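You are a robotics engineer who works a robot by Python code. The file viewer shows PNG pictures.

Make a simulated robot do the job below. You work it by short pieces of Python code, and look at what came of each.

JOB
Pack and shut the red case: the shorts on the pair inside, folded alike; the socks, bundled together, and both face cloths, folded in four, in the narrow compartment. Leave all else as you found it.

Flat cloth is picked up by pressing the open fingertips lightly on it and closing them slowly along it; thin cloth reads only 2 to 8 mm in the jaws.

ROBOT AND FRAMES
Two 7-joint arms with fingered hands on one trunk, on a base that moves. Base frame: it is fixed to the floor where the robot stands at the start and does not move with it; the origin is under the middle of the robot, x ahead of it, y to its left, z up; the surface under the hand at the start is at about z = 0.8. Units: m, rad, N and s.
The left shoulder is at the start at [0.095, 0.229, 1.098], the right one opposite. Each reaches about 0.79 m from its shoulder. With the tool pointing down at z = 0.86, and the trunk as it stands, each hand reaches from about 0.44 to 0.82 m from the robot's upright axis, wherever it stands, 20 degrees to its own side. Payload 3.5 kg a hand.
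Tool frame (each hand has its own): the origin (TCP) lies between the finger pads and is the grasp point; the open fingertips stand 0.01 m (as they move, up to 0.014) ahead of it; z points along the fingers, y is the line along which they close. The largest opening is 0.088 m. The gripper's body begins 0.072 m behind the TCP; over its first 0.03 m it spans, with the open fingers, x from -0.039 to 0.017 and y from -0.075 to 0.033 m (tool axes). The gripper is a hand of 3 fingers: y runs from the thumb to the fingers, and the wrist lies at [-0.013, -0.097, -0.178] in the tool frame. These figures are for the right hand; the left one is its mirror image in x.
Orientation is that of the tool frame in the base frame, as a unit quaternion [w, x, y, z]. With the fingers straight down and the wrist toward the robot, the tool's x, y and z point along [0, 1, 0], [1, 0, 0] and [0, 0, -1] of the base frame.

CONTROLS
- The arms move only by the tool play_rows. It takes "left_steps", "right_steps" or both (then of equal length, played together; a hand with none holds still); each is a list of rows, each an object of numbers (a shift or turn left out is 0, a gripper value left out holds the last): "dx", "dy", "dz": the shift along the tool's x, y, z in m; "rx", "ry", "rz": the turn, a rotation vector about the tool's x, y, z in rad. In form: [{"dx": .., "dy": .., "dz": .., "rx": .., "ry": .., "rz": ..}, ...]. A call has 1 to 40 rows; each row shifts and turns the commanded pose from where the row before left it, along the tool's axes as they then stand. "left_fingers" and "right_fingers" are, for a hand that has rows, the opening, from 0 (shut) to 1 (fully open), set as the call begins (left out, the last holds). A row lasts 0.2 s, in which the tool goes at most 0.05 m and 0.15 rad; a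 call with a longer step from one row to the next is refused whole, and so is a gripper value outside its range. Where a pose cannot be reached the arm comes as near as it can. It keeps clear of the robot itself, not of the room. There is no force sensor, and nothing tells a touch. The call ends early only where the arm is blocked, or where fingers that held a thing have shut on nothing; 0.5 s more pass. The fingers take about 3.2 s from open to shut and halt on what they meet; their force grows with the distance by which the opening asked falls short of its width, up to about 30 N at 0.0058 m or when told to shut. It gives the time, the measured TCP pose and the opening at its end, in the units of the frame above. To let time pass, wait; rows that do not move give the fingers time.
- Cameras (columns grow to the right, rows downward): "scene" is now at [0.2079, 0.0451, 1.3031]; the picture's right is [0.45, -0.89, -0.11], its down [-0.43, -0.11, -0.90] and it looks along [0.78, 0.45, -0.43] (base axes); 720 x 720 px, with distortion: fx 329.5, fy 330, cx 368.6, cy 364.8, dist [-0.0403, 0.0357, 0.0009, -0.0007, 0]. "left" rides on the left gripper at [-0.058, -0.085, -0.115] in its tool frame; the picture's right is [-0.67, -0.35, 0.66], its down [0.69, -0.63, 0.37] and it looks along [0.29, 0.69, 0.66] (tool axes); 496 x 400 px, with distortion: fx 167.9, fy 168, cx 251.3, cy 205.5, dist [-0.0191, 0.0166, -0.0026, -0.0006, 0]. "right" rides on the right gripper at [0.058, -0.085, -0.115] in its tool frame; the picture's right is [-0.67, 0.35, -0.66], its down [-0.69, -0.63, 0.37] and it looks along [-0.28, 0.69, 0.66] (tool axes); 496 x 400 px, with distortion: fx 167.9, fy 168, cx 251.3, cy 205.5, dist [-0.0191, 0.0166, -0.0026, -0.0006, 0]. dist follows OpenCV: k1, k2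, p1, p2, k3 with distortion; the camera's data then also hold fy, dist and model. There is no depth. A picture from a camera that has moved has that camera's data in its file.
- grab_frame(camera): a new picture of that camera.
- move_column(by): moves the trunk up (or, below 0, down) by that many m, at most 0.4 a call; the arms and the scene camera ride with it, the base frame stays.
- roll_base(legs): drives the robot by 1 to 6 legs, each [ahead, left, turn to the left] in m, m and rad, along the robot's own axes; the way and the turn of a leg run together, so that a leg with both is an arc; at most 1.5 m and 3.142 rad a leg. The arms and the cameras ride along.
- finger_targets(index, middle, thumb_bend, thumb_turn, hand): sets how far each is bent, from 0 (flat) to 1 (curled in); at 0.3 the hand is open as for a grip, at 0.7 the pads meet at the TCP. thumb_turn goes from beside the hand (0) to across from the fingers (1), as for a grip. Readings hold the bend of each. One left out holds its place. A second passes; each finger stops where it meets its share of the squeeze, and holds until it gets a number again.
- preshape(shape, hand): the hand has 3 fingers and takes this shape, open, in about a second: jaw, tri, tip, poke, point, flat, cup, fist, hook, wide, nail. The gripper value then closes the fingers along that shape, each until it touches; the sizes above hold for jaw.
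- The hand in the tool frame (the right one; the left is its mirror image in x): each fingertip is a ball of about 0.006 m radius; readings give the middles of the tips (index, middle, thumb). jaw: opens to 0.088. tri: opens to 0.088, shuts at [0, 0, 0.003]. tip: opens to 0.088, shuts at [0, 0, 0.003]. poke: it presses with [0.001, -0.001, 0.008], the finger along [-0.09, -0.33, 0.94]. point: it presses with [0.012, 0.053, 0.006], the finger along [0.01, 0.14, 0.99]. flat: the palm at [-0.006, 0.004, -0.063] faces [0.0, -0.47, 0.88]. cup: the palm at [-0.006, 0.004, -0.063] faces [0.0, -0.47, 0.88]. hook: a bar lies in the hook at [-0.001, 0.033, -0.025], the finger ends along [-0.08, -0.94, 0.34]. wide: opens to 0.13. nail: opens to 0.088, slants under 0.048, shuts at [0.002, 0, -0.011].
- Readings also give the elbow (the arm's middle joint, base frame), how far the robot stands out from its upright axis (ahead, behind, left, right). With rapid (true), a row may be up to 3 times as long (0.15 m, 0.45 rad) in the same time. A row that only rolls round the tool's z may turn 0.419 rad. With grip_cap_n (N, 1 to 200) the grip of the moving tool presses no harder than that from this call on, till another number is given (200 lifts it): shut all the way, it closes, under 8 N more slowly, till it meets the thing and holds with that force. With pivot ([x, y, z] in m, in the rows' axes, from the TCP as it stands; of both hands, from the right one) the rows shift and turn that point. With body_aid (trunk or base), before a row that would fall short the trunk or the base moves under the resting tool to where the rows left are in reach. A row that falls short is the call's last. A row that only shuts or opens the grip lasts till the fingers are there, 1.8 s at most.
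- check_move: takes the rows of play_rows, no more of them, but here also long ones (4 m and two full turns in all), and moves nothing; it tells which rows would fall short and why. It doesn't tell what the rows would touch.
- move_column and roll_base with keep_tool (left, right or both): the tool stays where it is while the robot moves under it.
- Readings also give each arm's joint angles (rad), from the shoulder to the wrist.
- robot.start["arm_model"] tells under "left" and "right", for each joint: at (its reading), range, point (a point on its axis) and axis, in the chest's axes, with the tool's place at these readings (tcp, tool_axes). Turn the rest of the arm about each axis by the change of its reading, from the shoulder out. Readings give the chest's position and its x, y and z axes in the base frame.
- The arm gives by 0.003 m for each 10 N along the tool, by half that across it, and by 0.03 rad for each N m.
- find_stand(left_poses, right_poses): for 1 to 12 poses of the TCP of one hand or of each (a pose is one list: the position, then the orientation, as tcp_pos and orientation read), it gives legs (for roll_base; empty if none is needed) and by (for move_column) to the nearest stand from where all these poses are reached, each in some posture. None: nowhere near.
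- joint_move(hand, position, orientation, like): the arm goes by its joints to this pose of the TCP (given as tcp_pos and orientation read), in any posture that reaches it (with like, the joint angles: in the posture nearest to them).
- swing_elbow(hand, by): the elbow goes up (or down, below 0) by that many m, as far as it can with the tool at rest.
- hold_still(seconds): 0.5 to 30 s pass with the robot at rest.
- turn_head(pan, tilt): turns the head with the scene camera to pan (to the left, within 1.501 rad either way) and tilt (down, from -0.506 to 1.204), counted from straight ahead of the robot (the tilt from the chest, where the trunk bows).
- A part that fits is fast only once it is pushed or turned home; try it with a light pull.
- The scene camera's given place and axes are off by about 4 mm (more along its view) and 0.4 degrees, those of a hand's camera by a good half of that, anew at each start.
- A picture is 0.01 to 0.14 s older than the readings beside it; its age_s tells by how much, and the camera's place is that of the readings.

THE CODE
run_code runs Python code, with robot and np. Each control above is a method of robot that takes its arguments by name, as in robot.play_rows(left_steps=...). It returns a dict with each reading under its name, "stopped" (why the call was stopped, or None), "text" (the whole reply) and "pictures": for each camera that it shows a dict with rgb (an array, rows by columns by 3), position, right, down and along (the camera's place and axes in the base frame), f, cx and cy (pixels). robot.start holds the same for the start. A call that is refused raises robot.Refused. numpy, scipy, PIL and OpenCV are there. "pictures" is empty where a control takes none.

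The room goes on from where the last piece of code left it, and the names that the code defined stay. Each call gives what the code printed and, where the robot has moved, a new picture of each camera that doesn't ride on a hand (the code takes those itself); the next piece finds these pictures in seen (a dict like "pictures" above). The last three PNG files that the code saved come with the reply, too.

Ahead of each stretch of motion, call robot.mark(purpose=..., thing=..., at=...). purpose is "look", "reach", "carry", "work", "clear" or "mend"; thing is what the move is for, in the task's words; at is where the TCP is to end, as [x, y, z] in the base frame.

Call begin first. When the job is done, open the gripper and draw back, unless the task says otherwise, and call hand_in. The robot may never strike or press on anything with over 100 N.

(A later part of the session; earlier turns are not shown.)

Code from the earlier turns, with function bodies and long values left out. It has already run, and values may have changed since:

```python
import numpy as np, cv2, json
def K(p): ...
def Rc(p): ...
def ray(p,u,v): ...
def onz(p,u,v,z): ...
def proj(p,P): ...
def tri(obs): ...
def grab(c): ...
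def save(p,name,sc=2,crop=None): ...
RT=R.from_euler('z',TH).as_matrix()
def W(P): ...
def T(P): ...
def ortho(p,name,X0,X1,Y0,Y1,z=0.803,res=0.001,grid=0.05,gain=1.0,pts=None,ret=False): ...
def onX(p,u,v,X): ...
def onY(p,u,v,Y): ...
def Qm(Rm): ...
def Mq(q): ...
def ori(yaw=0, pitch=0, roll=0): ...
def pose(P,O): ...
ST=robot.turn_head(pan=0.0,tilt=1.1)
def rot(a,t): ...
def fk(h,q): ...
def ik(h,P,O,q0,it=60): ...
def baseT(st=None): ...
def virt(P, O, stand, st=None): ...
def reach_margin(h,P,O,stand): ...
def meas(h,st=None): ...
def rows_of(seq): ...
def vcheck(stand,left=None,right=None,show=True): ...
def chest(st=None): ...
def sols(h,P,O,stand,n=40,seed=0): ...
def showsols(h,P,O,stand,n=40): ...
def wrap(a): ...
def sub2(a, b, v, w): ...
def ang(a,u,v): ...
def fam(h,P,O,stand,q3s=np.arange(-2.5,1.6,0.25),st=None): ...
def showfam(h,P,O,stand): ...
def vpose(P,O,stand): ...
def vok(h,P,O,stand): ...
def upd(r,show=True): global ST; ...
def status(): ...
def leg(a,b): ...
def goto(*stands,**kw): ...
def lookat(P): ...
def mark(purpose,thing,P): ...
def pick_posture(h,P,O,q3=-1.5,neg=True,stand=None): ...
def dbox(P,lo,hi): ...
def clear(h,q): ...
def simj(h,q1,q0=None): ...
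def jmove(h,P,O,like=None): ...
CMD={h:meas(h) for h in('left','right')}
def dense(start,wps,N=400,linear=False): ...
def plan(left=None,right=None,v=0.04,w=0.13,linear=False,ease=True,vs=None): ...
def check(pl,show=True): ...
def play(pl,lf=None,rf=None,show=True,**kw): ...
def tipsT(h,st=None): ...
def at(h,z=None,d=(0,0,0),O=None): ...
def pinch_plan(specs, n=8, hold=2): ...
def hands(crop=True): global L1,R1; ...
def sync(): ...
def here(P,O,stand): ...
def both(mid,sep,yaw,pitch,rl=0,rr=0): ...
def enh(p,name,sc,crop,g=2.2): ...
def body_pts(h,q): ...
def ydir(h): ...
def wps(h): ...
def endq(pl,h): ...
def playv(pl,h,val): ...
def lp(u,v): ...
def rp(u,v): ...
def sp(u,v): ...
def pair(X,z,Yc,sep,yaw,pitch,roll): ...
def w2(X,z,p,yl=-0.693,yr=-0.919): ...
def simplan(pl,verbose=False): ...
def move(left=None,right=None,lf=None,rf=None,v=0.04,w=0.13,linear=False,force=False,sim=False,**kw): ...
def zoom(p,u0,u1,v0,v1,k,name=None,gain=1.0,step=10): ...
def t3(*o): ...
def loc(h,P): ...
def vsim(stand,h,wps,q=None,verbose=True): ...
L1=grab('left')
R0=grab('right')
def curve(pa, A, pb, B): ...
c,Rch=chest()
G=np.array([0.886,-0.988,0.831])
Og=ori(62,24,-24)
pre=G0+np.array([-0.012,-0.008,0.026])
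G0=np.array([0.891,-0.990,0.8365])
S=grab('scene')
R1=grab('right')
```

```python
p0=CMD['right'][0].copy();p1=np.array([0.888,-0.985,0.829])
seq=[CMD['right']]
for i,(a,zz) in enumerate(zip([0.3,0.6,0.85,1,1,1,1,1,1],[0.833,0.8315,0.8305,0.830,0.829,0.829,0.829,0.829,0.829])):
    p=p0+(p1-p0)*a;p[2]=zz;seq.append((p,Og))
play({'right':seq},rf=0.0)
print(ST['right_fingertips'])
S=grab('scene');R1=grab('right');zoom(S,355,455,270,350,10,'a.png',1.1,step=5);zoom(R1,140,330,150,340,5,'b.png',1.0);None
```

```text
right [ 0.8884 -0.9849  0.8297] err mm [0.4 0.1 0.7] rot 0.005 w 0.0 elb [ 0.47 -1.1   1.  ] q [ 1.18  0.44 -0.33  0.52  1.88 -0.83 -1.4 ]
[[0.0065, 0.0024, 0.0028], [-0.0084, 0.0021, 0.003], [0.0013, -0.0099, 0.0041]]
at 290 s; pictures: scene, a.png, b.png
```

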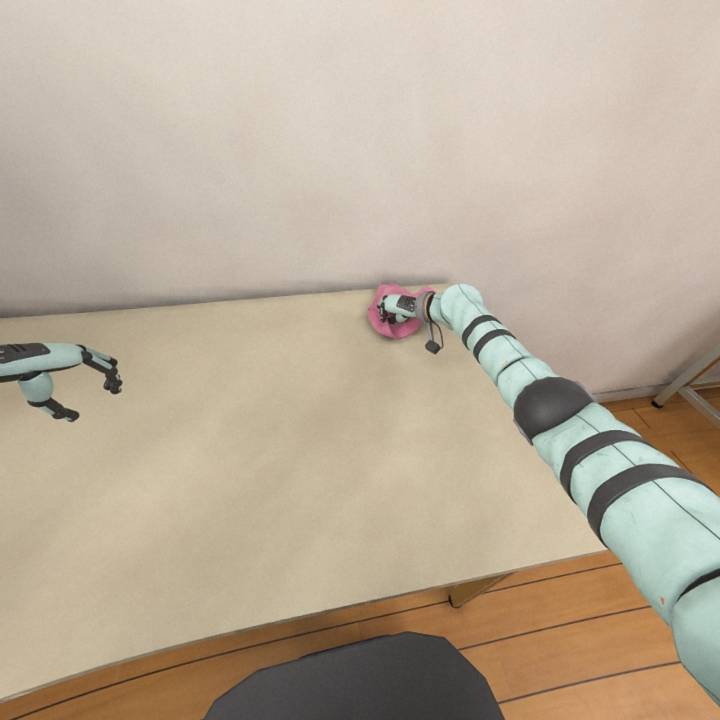

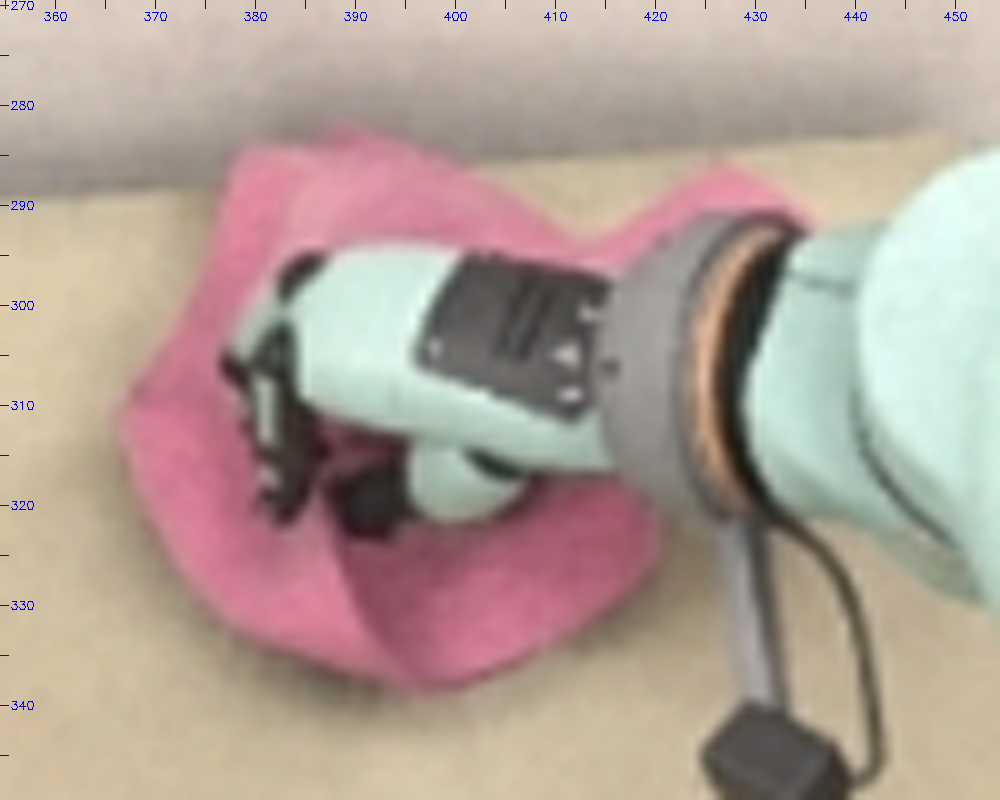

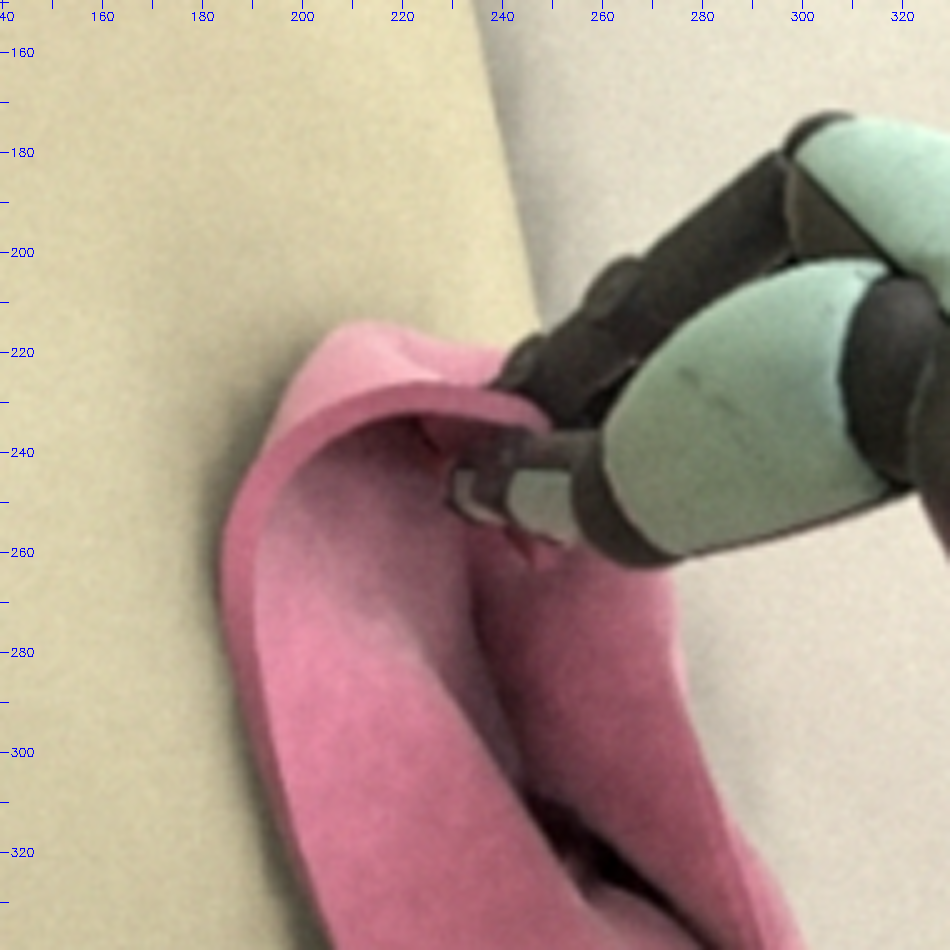

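```python
mark('work','pink face cloth',[0.75,-0.78,1.19])
wpR=[([0.875,-0.98,0.875],ori(62,24,-24)),([0.83,-0.93,0.98],ori(55,27,-15)),([0.76,-0.80,1.08],ori(45,30,0))]
move(None,wpR,v=0.03,w=0.1,sim=True)
upd(robot.move_column(by=0.11),False);sync();status()
print(ST['right_fingertips'])
S=grab('scene');hands(False)
```

```text
right rows 13 clear {'lid': 0.692, 'case': 0.709, 'wall': 0.174, 'tab': 0.078} err 0.0002 q4max 1.57 q [ 1.36  0.67 -0.65  1.57  1.31 -1.05  0.54]
right [ 0.7599 -0.7996  1.0804] err mm [-0.1  0.4  0.4] rot 0.008 w 0.0 elb [ 0.48 -1.14  1.07] q [ 1.36  0.69 -0.66  1.59  1.31 -1.04  0.55]
t 296.0 base [ 0.123 -0.798  0.138] trunk [-0.306, 0.149]
left [ 0.6208 -0.5147  1.0685] w 0.0391 elbow [ 0.31 -0.29  1.24] q [ 1.    1.41 -0.85  1.84  1.92 -1.1   0.24]
right [ 0.76   -0.8     1.1884] w 0.0 elbow [ 0.45 -1.12  1.19] q [ 1.3   0.61 -0.71  1.4   1.35 -0.94  0.4 ]
[[0.0065, 0.0024, 0.0028], [-0.0088, 0.0006, 0.0032], [0.0009, -0.0086, 0.0028]]
at 296 s; pictures: scene, hands.png
```

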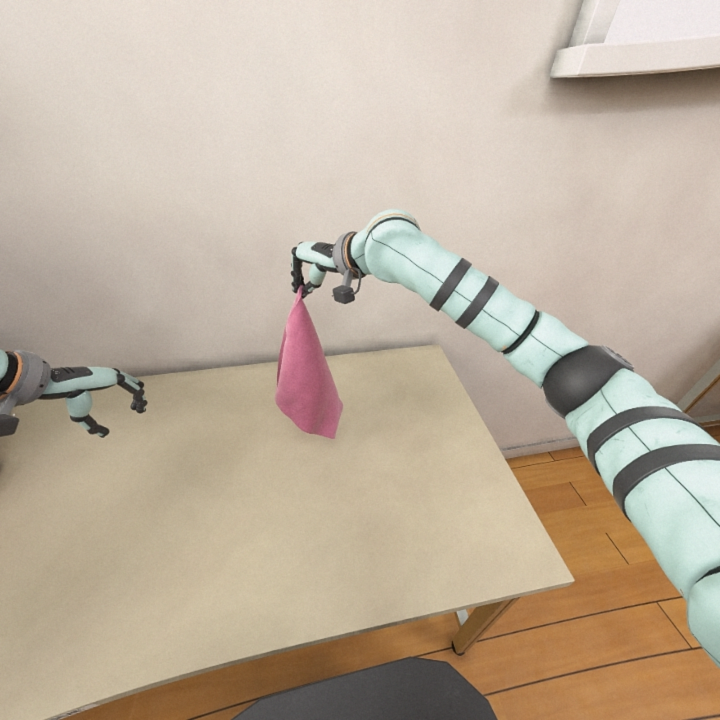

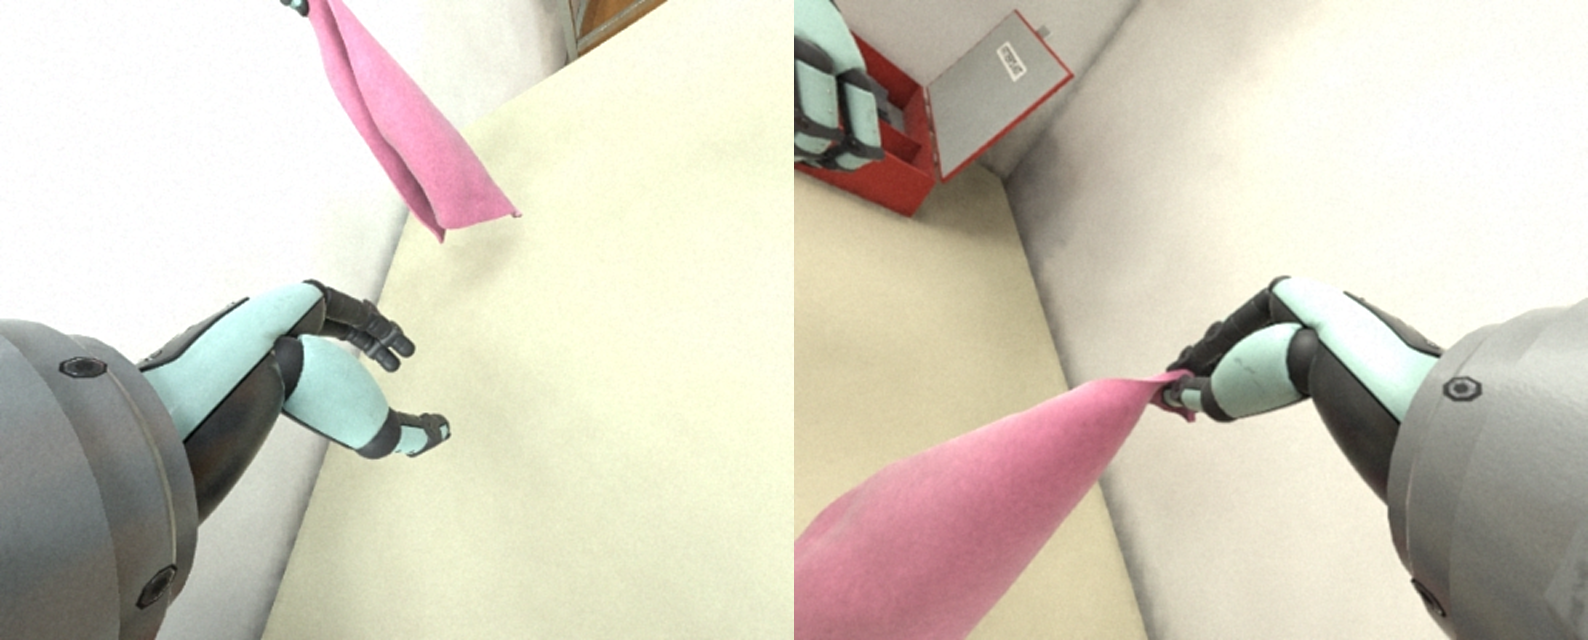

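```python
zoom(S,255,365,275,450,6,'a.png',1.1);zoom(L1,170,345,0,170,6,'b.png',0.95);None
```

```text
at 296 s; pictures: a.png, b.png
```

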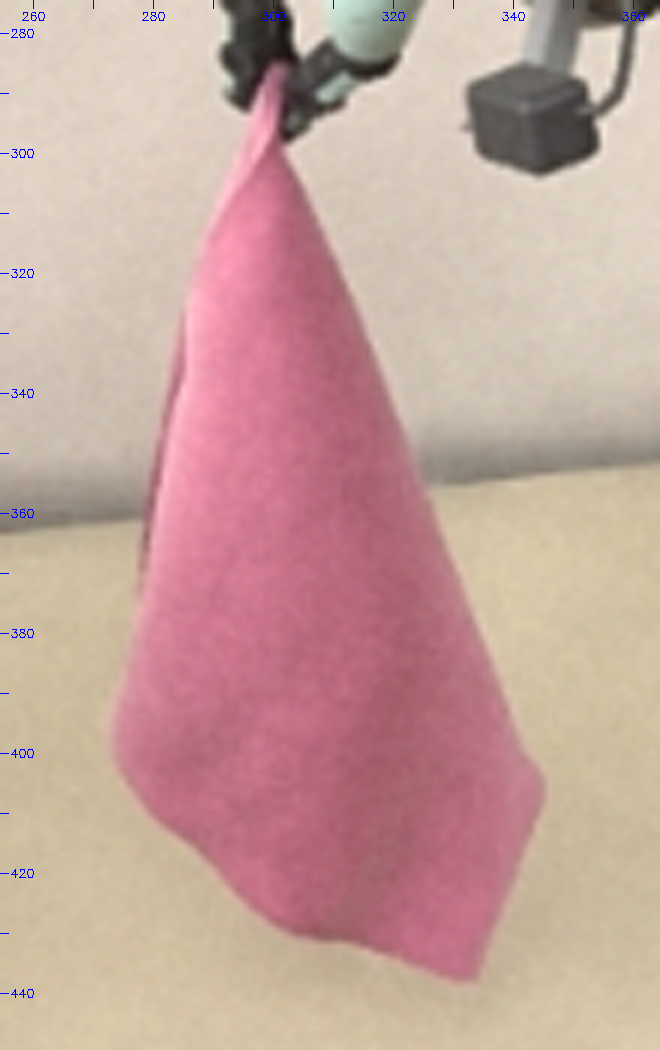

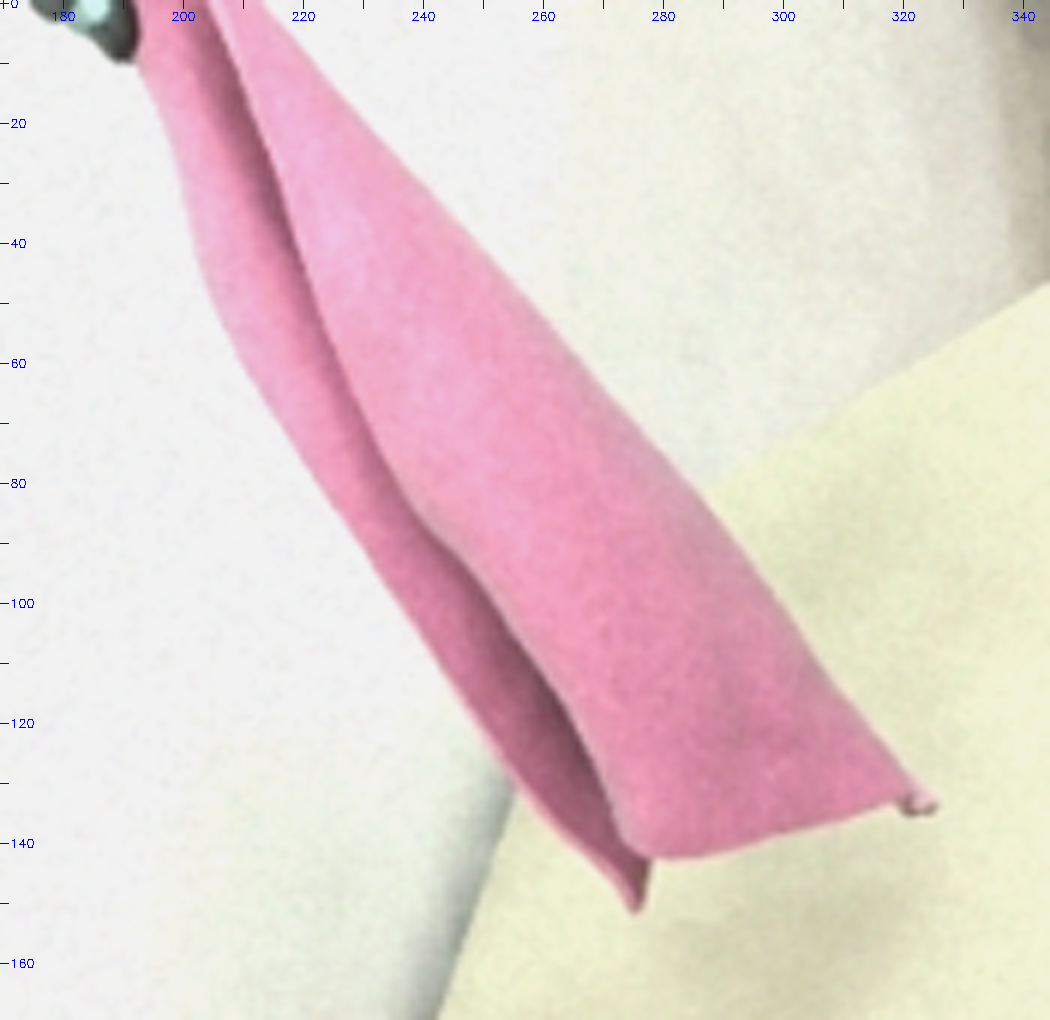

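```python
C=t3((S,333.5,438),(L1,325,134))
A=meas('right')[0];print('A',A,np.linalg.norm(C-A))
def onsph(p,u,v,c,r):
    o=T(np.array(p['position']));d=RT.T@ray(p,u,v);b=d@(o-c);D=b*b-((o-c)@(o-c)-r*r)
    return [(o+d*(-b+s*np.sqrt(max(D,0)))).round(3) for s in(-1,1)]
print('cam',T(np.array(L1['position'])))
for r in (0.235,0.25,0.265):
    print(r,'B',onsph(L1,277,142,A,r),'D',onsph(L1,275.5,151.5,A,r))
print('from C');print('B',onsph(L1,277,142,C,0.26),'D',onsph(L1,275.5,151.5,C,0.26))
print('bottom edge');curve(L1,[(277,142),(283,142.3),(295,139.5),(305,137),(315,134)],S,[(273,390),(273,399),(279,409),(288,417),(297,427),(304,430.5),(314,431.5),(333.5,438)])
print('left edge');curve(L1,[(210,12),(218,40),(228,67),(240,86),(252,100),(265,118),(272,135)],S,[(301,286),(296,297),(289,313),(285.5,325),(284.5,340),(279,370),(273,399)])
```

```text
[ 0.7043 -0.8296  0.8411] [0.0021, 0.0021]
A [ 0.76   -0.8     1.1884] 0.352945840869144
cam [ 0.5174 -0.5045  1.1819]
0.235 B [array([ 0.661, -0.647,  1.04 ]), array([ 0.731, -0.717,  0.97 ])] D [array([ 0.695, -0.665,  1.003]), array([ 0.695, -0.665,  1.003])]
0.25 B [array([ 0.635, -0.622,  1.065]), array([ 0.757, -0.743,  0.945])] D [array([ 0.651, -0.625,  1.048]), array([ 0.74 , -0.705,  0.958])]
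0.265 B [array([ 0.617, -0.603,  1.084]), array([ 0.775, -0.761,  0.927])] D [array([ 0.626, -0.603,  1.072]), array([ 0.764, -0.727,  0.934])]
from C
B [array([ 0.669, -0.656,  1.031]), array([ 0.936, -0.921,  0.767])] D [array([ 0.675, -0.646,  1.023]), array([ 0.942, -0.888,  0.754])]
bottom edge
(277, 142) [273.  396.5] [ 0.731 -0.717  0.971] [0.0, 0.0]
(283, 142.3) [274.9 402.1] [ 0.722 -0.72   0.963] [0.0001, 0.0001]
(295, 139.5) [282.4 412. ] [ 0.706 -0.733  0.948] [0.0001, 0.0001]
(305, 137) [291.1 420.4] [ 0.695 -0.748  0.932] [0.0, 0.0]
(315, 134) [300.6 428.8] [ 0.684 -0.764  0.916] [0.0, 0.0]
left edge
(210, 12) [289.2 312.4] [ 0.726 -0.776  1.163] [0.0001, 0.0001]
(218, 40) [286.6 321.3] [ 0.736 -0.769  1.141] [0.0001, 0.0001]
(228, 67) [285.  332.8] [ 0.746 -0.761  1.111] [0.0002, 0.0002]
(240, 86) [283.2 347.2] [ 0.744 -0.754  1.081] [0.0002, 0.0002]
(252, 100) [280.5 361.7] [ 0.736 -0.745  1.054] [0.0004, 0.0004]
(265, 118) [277.3 378. ] [ 0.73  -0.734  1.02 ] [0.0001, 0.0001]
(272, 135) [275.1 389. ] [ 0.735 -0.724  0.986] [0.0004, 0.0004]
at 296 s; pictures: none, as the robot has not moved
```

```python
wpR=[([0.69,-0.85,1.195],ori(90,25,-8))]
for rl in (-40,-50,-60):
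    wpL=[([0.61,-0.66,1.03],ori(-10,0,rl)),([0.612,-0.82,0.985],ori(-10,0,rl))]
    pl=plan(wpL,wpR,v=0.03,w=0.1);print(rl,simplan(pl,True),check(pl))
```

```text
left rows 16 clear {'lid': 0.409, 'case': 0.307, 'wall': 0.403, 'tab': 0.227} err 0.0002 q4max 1.94 q [ 0.96  0.7  -1.01  1.81  1.04 -0.91  1.61]
right rows 16 clear {'lid': 0.696, 'case': 0.744, 'wall': 0.296, 'tab': 0.337} err 0.0001 q4max 1.38 q [ 1.28  0.66 -0.54  1.22  2.31 -1.48 -0.48]
['every row is in reach']
-40 True True
left rows 17 clear {'lid': 0.407, 'case': 0.3, 'wall': 0.402, 'tab': 0.21} err 0.0002 q4max 1.89 q [ 0.89  0.71 -0.99  1.78  1.05 -0.69  1.52]
right rows 17 clear {'lid': 0.695, 'case': 0.744, 'wall': 0.296, 'tab': 0.337} err 0.0001 q4max 1.38 q [ 1.28  0.66 -0.54  1.22  2.31 -1.48 -0.48]
['every row is in reach']
-50 True True
left rows 19 clear {'lid': 0.402, 'case': 0.294, 'wall': 0.401, 'tab': 0.191} err 0.0002 q4max 1.83 q [ 0.86  0.74 -1.02  1.73  1.11 -0.44  1.41]
right rows 19 clear {'lid': 0.695, 'case': 0.744, 'wall': 0.296, 'tab': 0.337} err 0.0001 q4max 1.38 q [ 1.28  0.66 -0.54  1.22  2.31 -1.49 -0.48]
['every row is in reach']
-60 True True
at 300 s; pictures: scene
```

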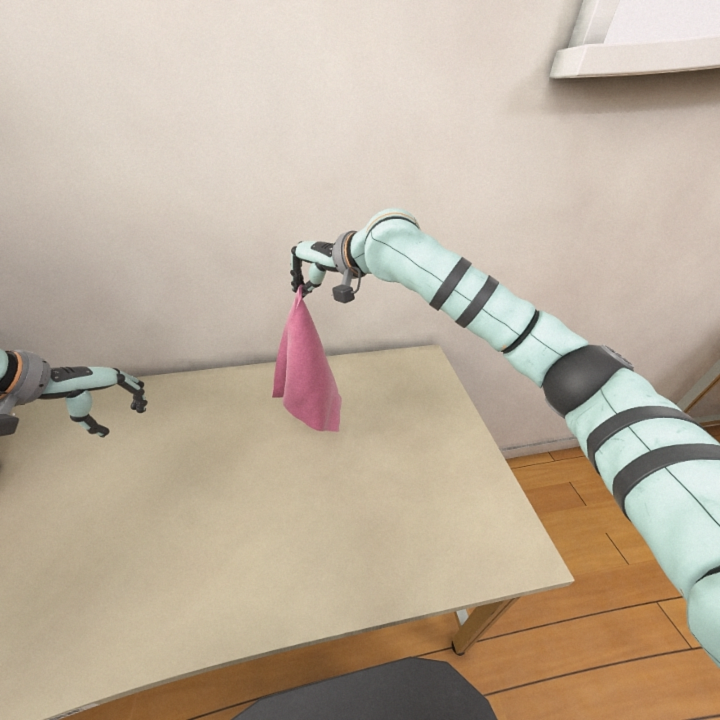

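```python
S=grab('scene');L1=grab('left');zoom(S,255,365,275,450,6,'a.png',1.1);zoom(L1,170,345,0,170,6,'b.png',0.95);None
```

```text
at 302 s; pictures: a.png, b.png
```

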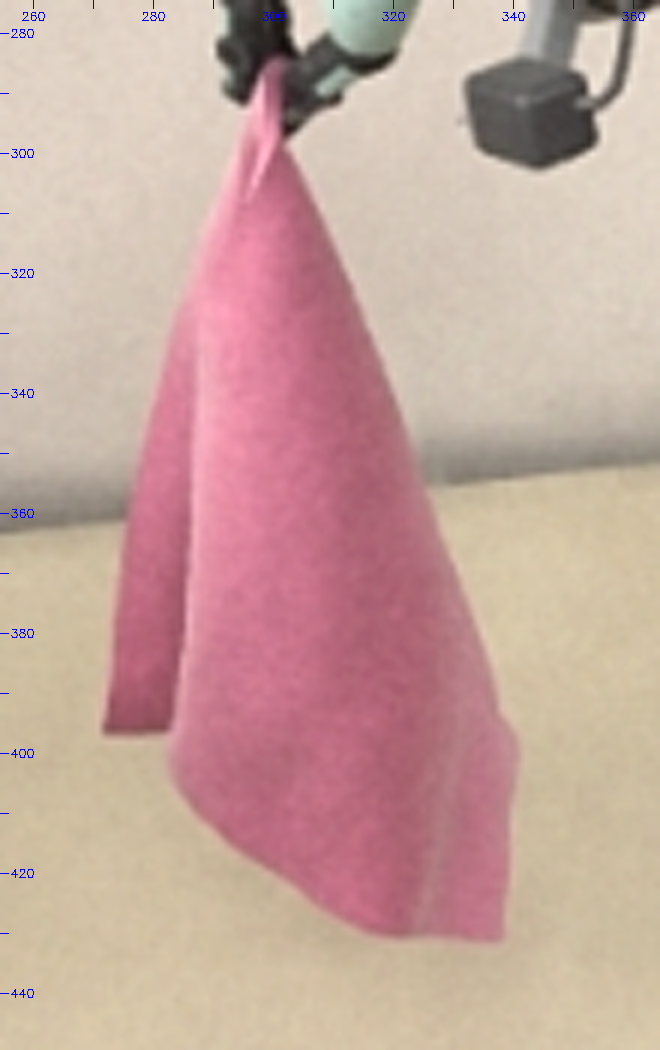

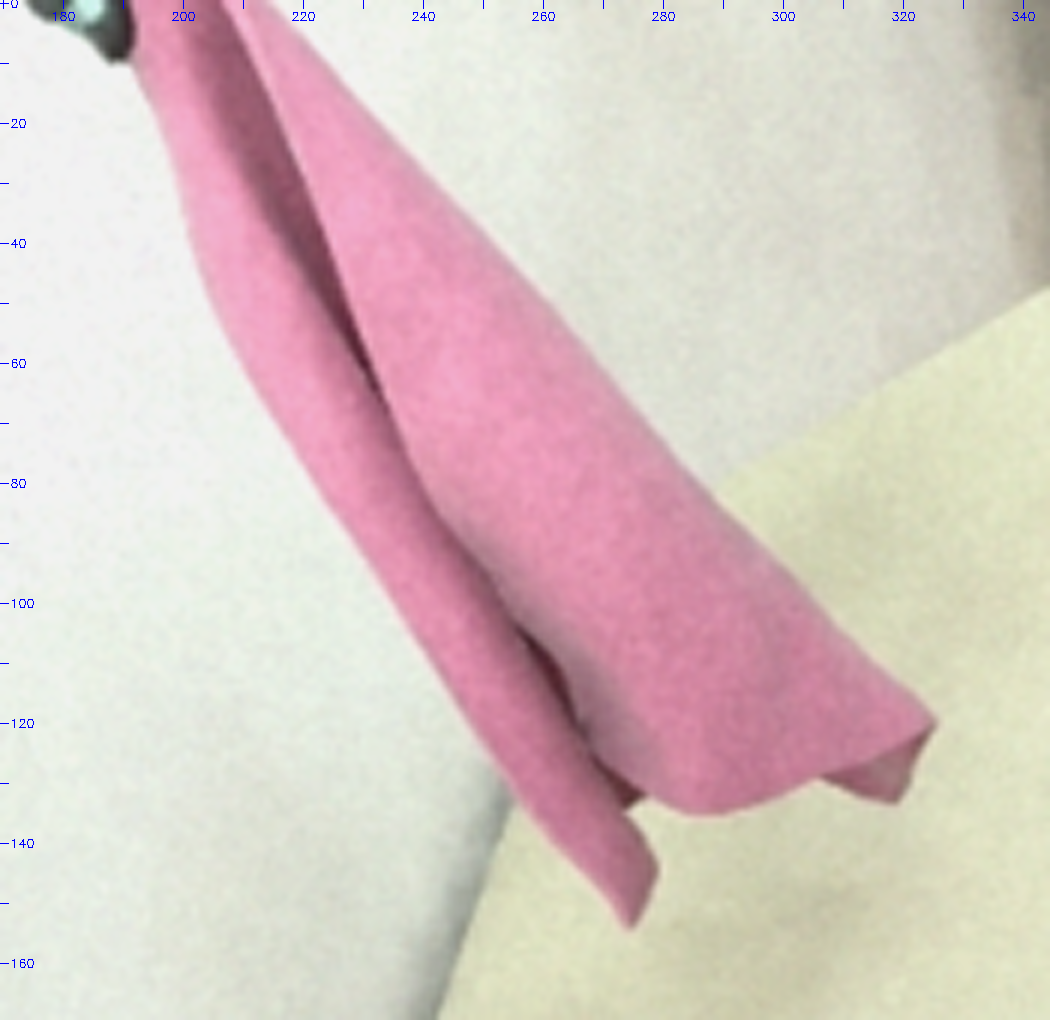

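```python
D_=t3((S,271.7,396.5),(L1,274.7,154));A=meas('right')[0];print(np.linalg.norm(D_-A))
print('free edge');curve(L1,[(203,43),(212,64),(226,86),(240,108),(253,127),(265,142)],S,[(296,295),(289,312),(285,325),(280,342),(276,359),(273.5,378),(271.7,396.5)])
print('bottom');curve(L1,[(276.5,150),(279,145),(277,139)],S,[(271.7,396.5),(283,396.5),(300,397)])
print('B wing');curve(L1,[(279,133),(286,135),(296,133),(305,129),(315,125),(325,120)],S,[(283,396),(282.7,403),(286,409),(294,416),(303,422),(312,428),(320,430.5),(338,431)])
t3((S,338,431),(L1,319,133))
S2=grab('scene');print(np.abs(S2['rgb'][280:440,260:350].astype(int)-S['rgb'][280:440,260:350]).mean())
```

```text
[ 0.7519 -0.7098  0.9483] [0.0017, 0.0017]
0.25660325156926655
free edge
(203, 43) [291.7 305.6] [ 0.769 -0.779  1.152] [0.0001, 0.0001]
(212, 64) [287.6 316.5] [ 0.772 -0.768  1.128] [0.0001, 0.0001]
(226, 86) [282.4 333.8] [ 0.767 -0.754  1.095] [0.0, 0.0]
(240, 108) [277.7 352. ] [ 0.763 -0.739  1.057] [0.0002, 0.0002]
(253, 127) [274.7 368.8] [ 0.76  -0.727  1.018] [0.0, 0.0]
(265, 142) [272.8 385. ] [ 0.754 -0.717  0.981] [0.0003, 0.0003]
bottom
(276.5, 150) [291.2 396.7] [ 0.778 -0.746  0.918] [0.0, 0.0]
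(279, 145) [298.8 397. ] [ 0.777 -0.763  0.915] [0.0, 0.0]
(277, 139) [271.7 396.5] [ 0.723 -0.716  0.98 ] [0.0008, 0.0008]
B wing
(279, 133) [283. 396.] [ 0.728 -0.737  0.973] [0.0014, 0.0014]
(286, 135) [282.7 402. ] [ 0.717 -0.736  0.965] [0.0001, 0.0001]
(296, 133) [287.7 410.4] [ 0.702 -0.744  0.955] [0.0001, 0.0001]
(305, 129) [295.9 417.2] [ 0.691 -0.758  0.944] [0.0, 0.0]
(315, 125) [307.7 425.1] [ 0.682 -0.78   0.926] [0.0, 0.0]
(325, 120) [320.  430.5] [ 0.673 -0.803  0.912] [0.0022, 0.0022]
[ 0.7229 -0.8419  0.8397] [0.0026, 0.0026]
1.7977777777777777
at 302 s; pictures: none, as the robot has not moved
```

```python
Od=ori(20,0,-55);Gd=np.array([0.7605,-0.724,0.957])
mark('reach','pink face cloth',Gd)
pre=Gd-0.045*Od[:,2]
move([([0.69,-0.60,1.03],ori(0,0,-35)),(pre,Od)],None,lf=0.032,v=0.035,w=0.13,sim=True)
print(tipsT('left'))
S=grab('scene');L1=grab('left');zoom(S,225,355,320,450,7,'a.png',1.1);zoom(L1,170,370,120,320,5,'b.png',0.95);None
```

```text
left rows 12 clear {'lid': 0.4, 'case': 0.304, 'wall': 0.29, 'tab': 0.199} err 0.0002 q4max 1.8 q [ 0.81  0.72 -0.78  1.5   0.77 -0.65  1.82]
left [ 0.7467 -0.6905  0.9835] err mm [-1.2 -1.1  0.7] rot 0.008 w 0.0331 elb [ 0.37 -0.41  1.08] q [ 0.79  0.72 -0.76  1.53  0.77 -0.69  1.83]
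[[ 0.7687 -0.6879  0.9857]
 [ 0.7672 -0.6802  0.9742]
 [ 0.7267 -0.6992  0.9826]]
at 306 s; pictures: scene, a.png, b.png
```

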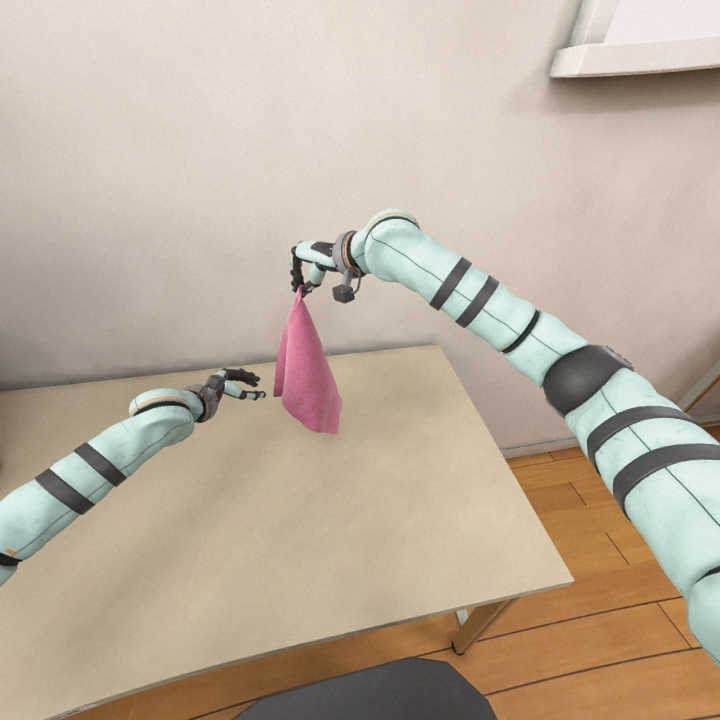

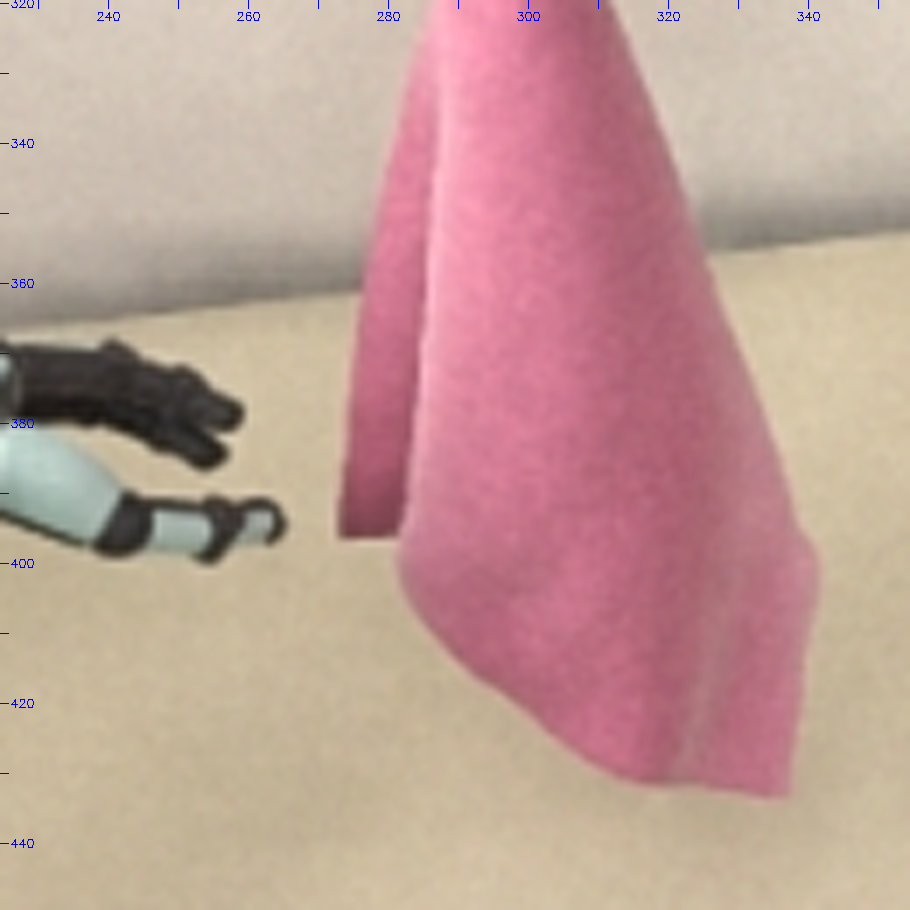

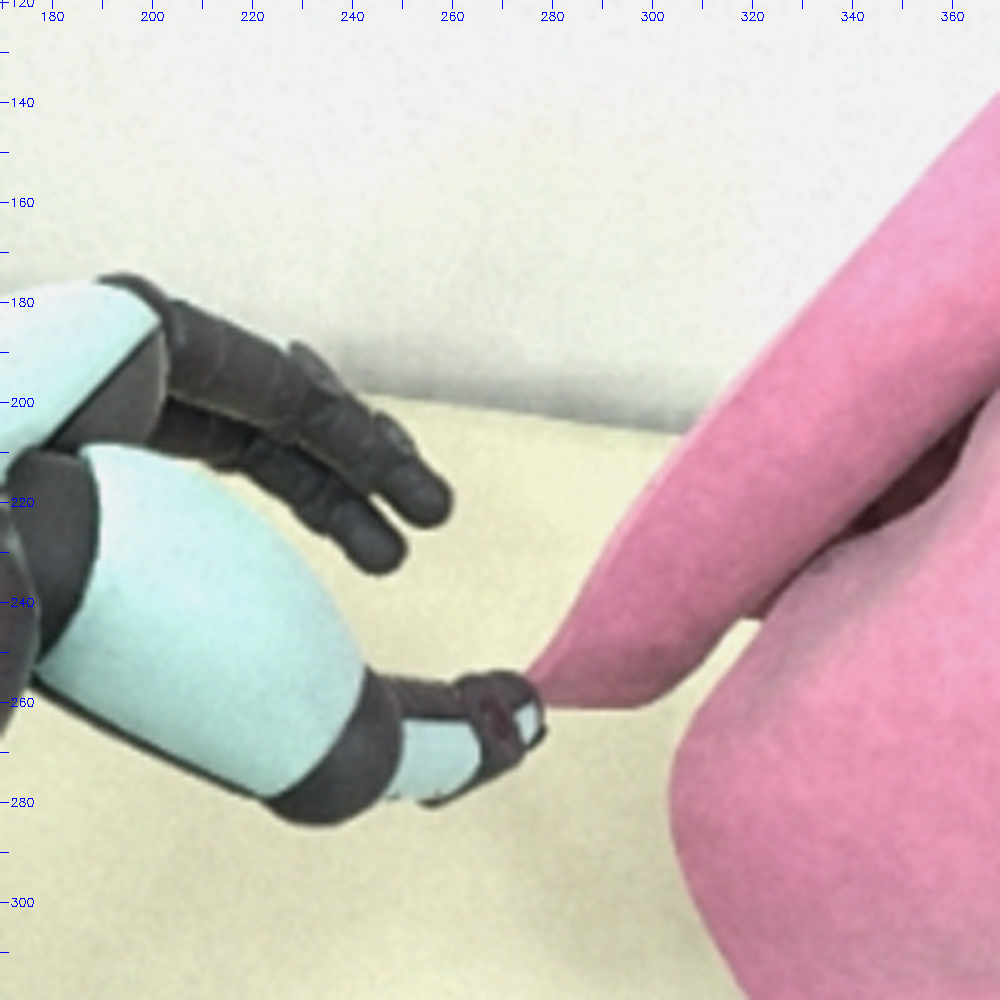

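```python
t3((S,273,396.3),(L1,271,261))
print('free edge');curve(L1,[(280,248),(290,230),(303,211),(322,189)],S,[(280,342),(277,359),(274.5,378),(273,396.3)])
def closest(p,u,v,q,a,b):
    X,e=tri([(p,u,v),(q,a,b)]);print((u,v),(a,b),T(X).round(3),e)
for (u,v) in [(285,261),(295,261),(305,256)]:
    for a in (275,278,281,285): closest(L1,u,v,S,a,396.3)
print(T(np.array(L1['position'])),T(np.array(S['position'])))
```

```text
[ 0.7472 -0.7122  0.951 ] [0.0035, 0.0035]
free edge
(280, 248) [273.4 391.9] [ 0.75  -0.717  0.965] [0.0001, 0.0001]
(290, 230) [274.1 382.4] [ 0.757 -0.721  0.985] [0.0001, 0.0001]
(303, 211) [275.2 372.8] [ 0.76  -0.727  1.008] [0.0, 0.0]
(322, 189) [276.5 362.9] [ 0.76  -0.734  1.033] [0.0001, 0.0001]
(285, 261) (275, 396.3) [ 0.737 -0.72   0.964] [0.0006, 0.0006]
(285, 261) (278, 396.3) [ 0.744 -0.724  0.955] [0.0014, 0.0014]
(285, 261) (281, 396.3) [ 0.751 -0.729  0.946] [0.0023, 0.0023]
(285, 261) (285, 396.3) [ 0.76  -0.735  0.934] [0.0035, 0.0035]
(295, 261) (275, 396.3) [ 0.727 -0.723  0.976] [0.0015, 0.0015]
(295, 261) (278, 396.3) [ 0.734 -0.727  0.968] [0.0009, 0.0009]
(295, 261) (281, 396.3) [ 0.74  -0.732  0.96 ] [0.0002, 0.0002]
(295, 261) (285, 396.3) [ 0.748 -0.738  0.949] [0.0008, 0.0008]
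(305, 256) (275, 396.3) [ 0.722 -0.725  0.986] [0.0051, 0.0051]
(305, 256) (278, 396.3) [ 0.727 -0.73   0.979] [0.0047, 0.0047]
(305, 256) (281, 396.3) [ 0.733 -0.734  0.972] [0.0043, 0.0043]
(305, 256) (285, 396.3) [ 0.741 -0.741  0.962] [0.0036, 0.0036]
[ 0.6463 -0.6633  1.0967] [ 0.2346 -0.8155  1.4494]
at 306 s; pictures: none, as the robot has not moved
```

```python
Od=ori(14,0,-55);Gd=np.array([0.757,-0.728,0.956])
move([(Gd,Od)],None,v=0.015,w=0.06)
print(tipsT('left'))
S=grab('scene');L1=grab('left');zoom(S,225,355,320,450,7,'a.png',1.1);zoom(L1,170,370,120,320,5,'b.png',0.95);None
```

```text
left [ 0.7561 -0.7295  0.9571] err mm [-0.9 -1.5  1.1] rot 0.004 w 0.0331 elb [ 0.39 -0.43  1.08] q [ 0.88  0.64 -0.87  1.36  0.86 -0.52  1.64]
[[ 0.7782 -0.7294  0.9594]
 [ 0.7777 -0.7215  0.9479]
 [ 0.7353 -0.7361  0.956 ]]
at 307 s; pictures: scene, a.png, b.png
```

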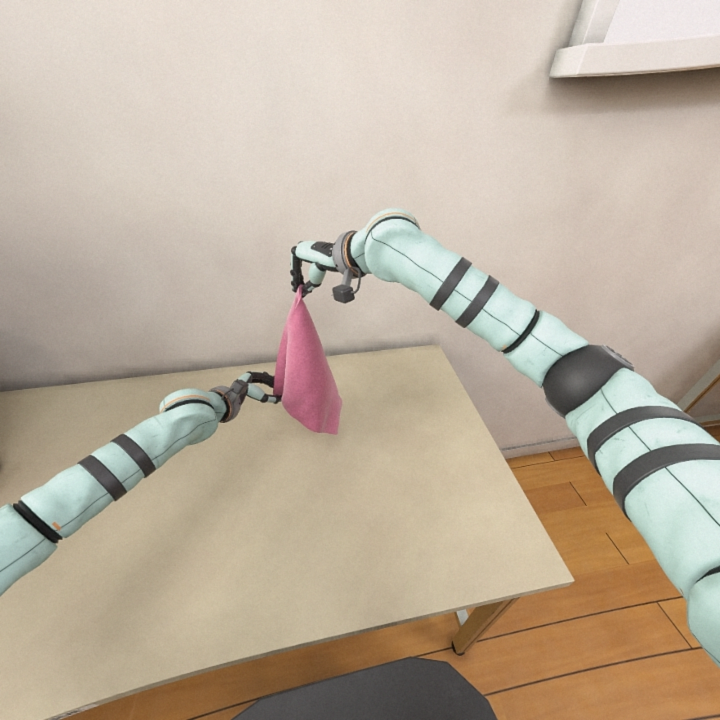

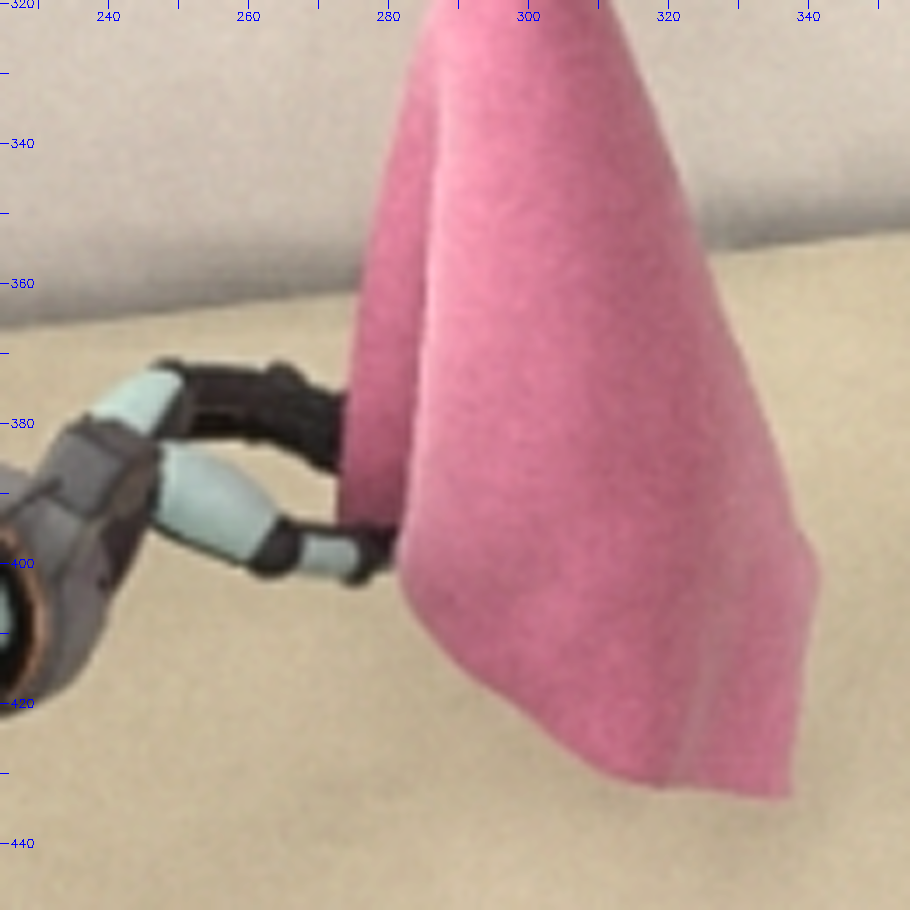

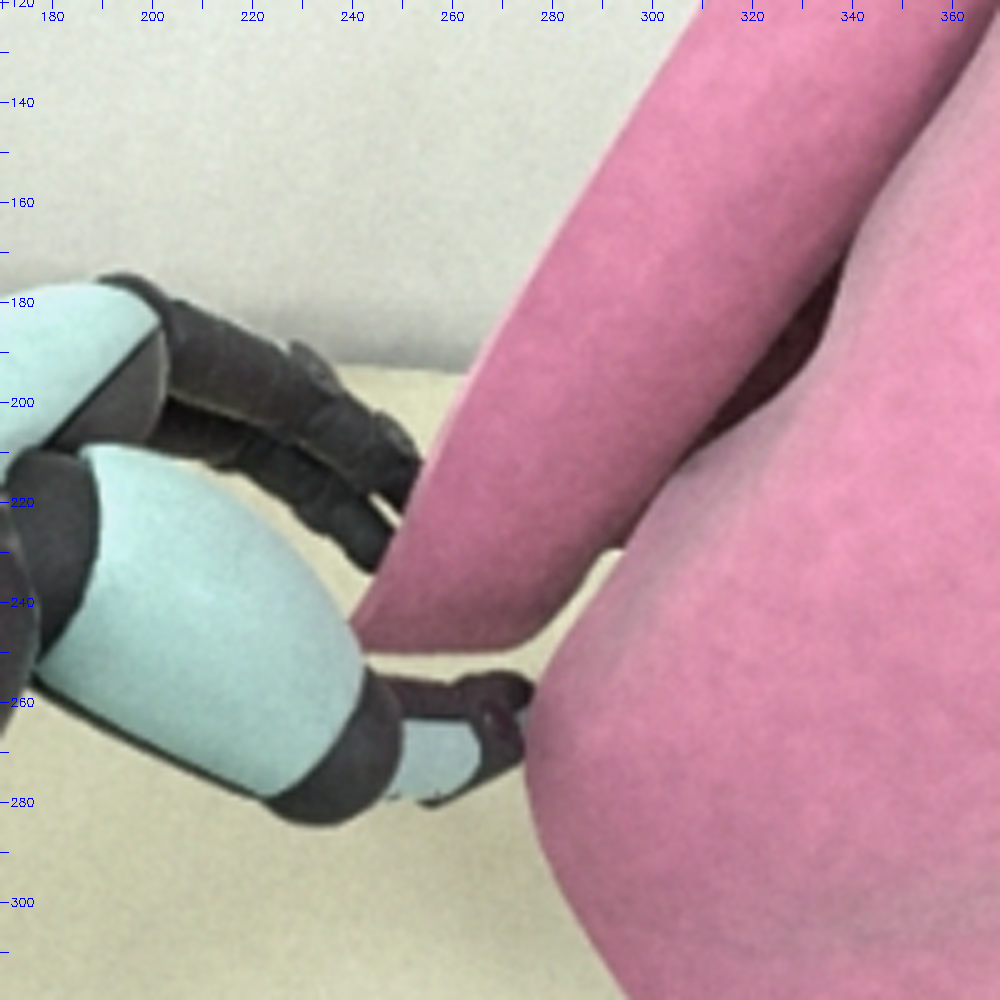

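```python
pl=pinch_plan({'left':(Gd+[0.0,-0.001,0.003],Od)},n=5,hold=3)
play(pl,lf=0.0);print(ST['left_fingertips'])
S=grab('scene');L1=grab('left');zoom(S,225,355,320,450,7,'a.png',1.1);zoom(L1,170,370,120,320,5,'b.png',0.95);None
```

```text
left [ 0.7566 -0.7303  0.9597] err mm [-0.4 -1.3  0.7] rot 0.004 w 0.0 elb [ 0.39 -0.43  1.08] q [ 0.88  0.64 -0.87  1.36  0.86 -0.53  1.64]
[[-0.005, 0.0008, 0.0032], [0.0095, 0.0009, 0.004], [0.0001, -0.0094, 0.0031]]
at 310 s; pictures: scene, a.png, b.png
```

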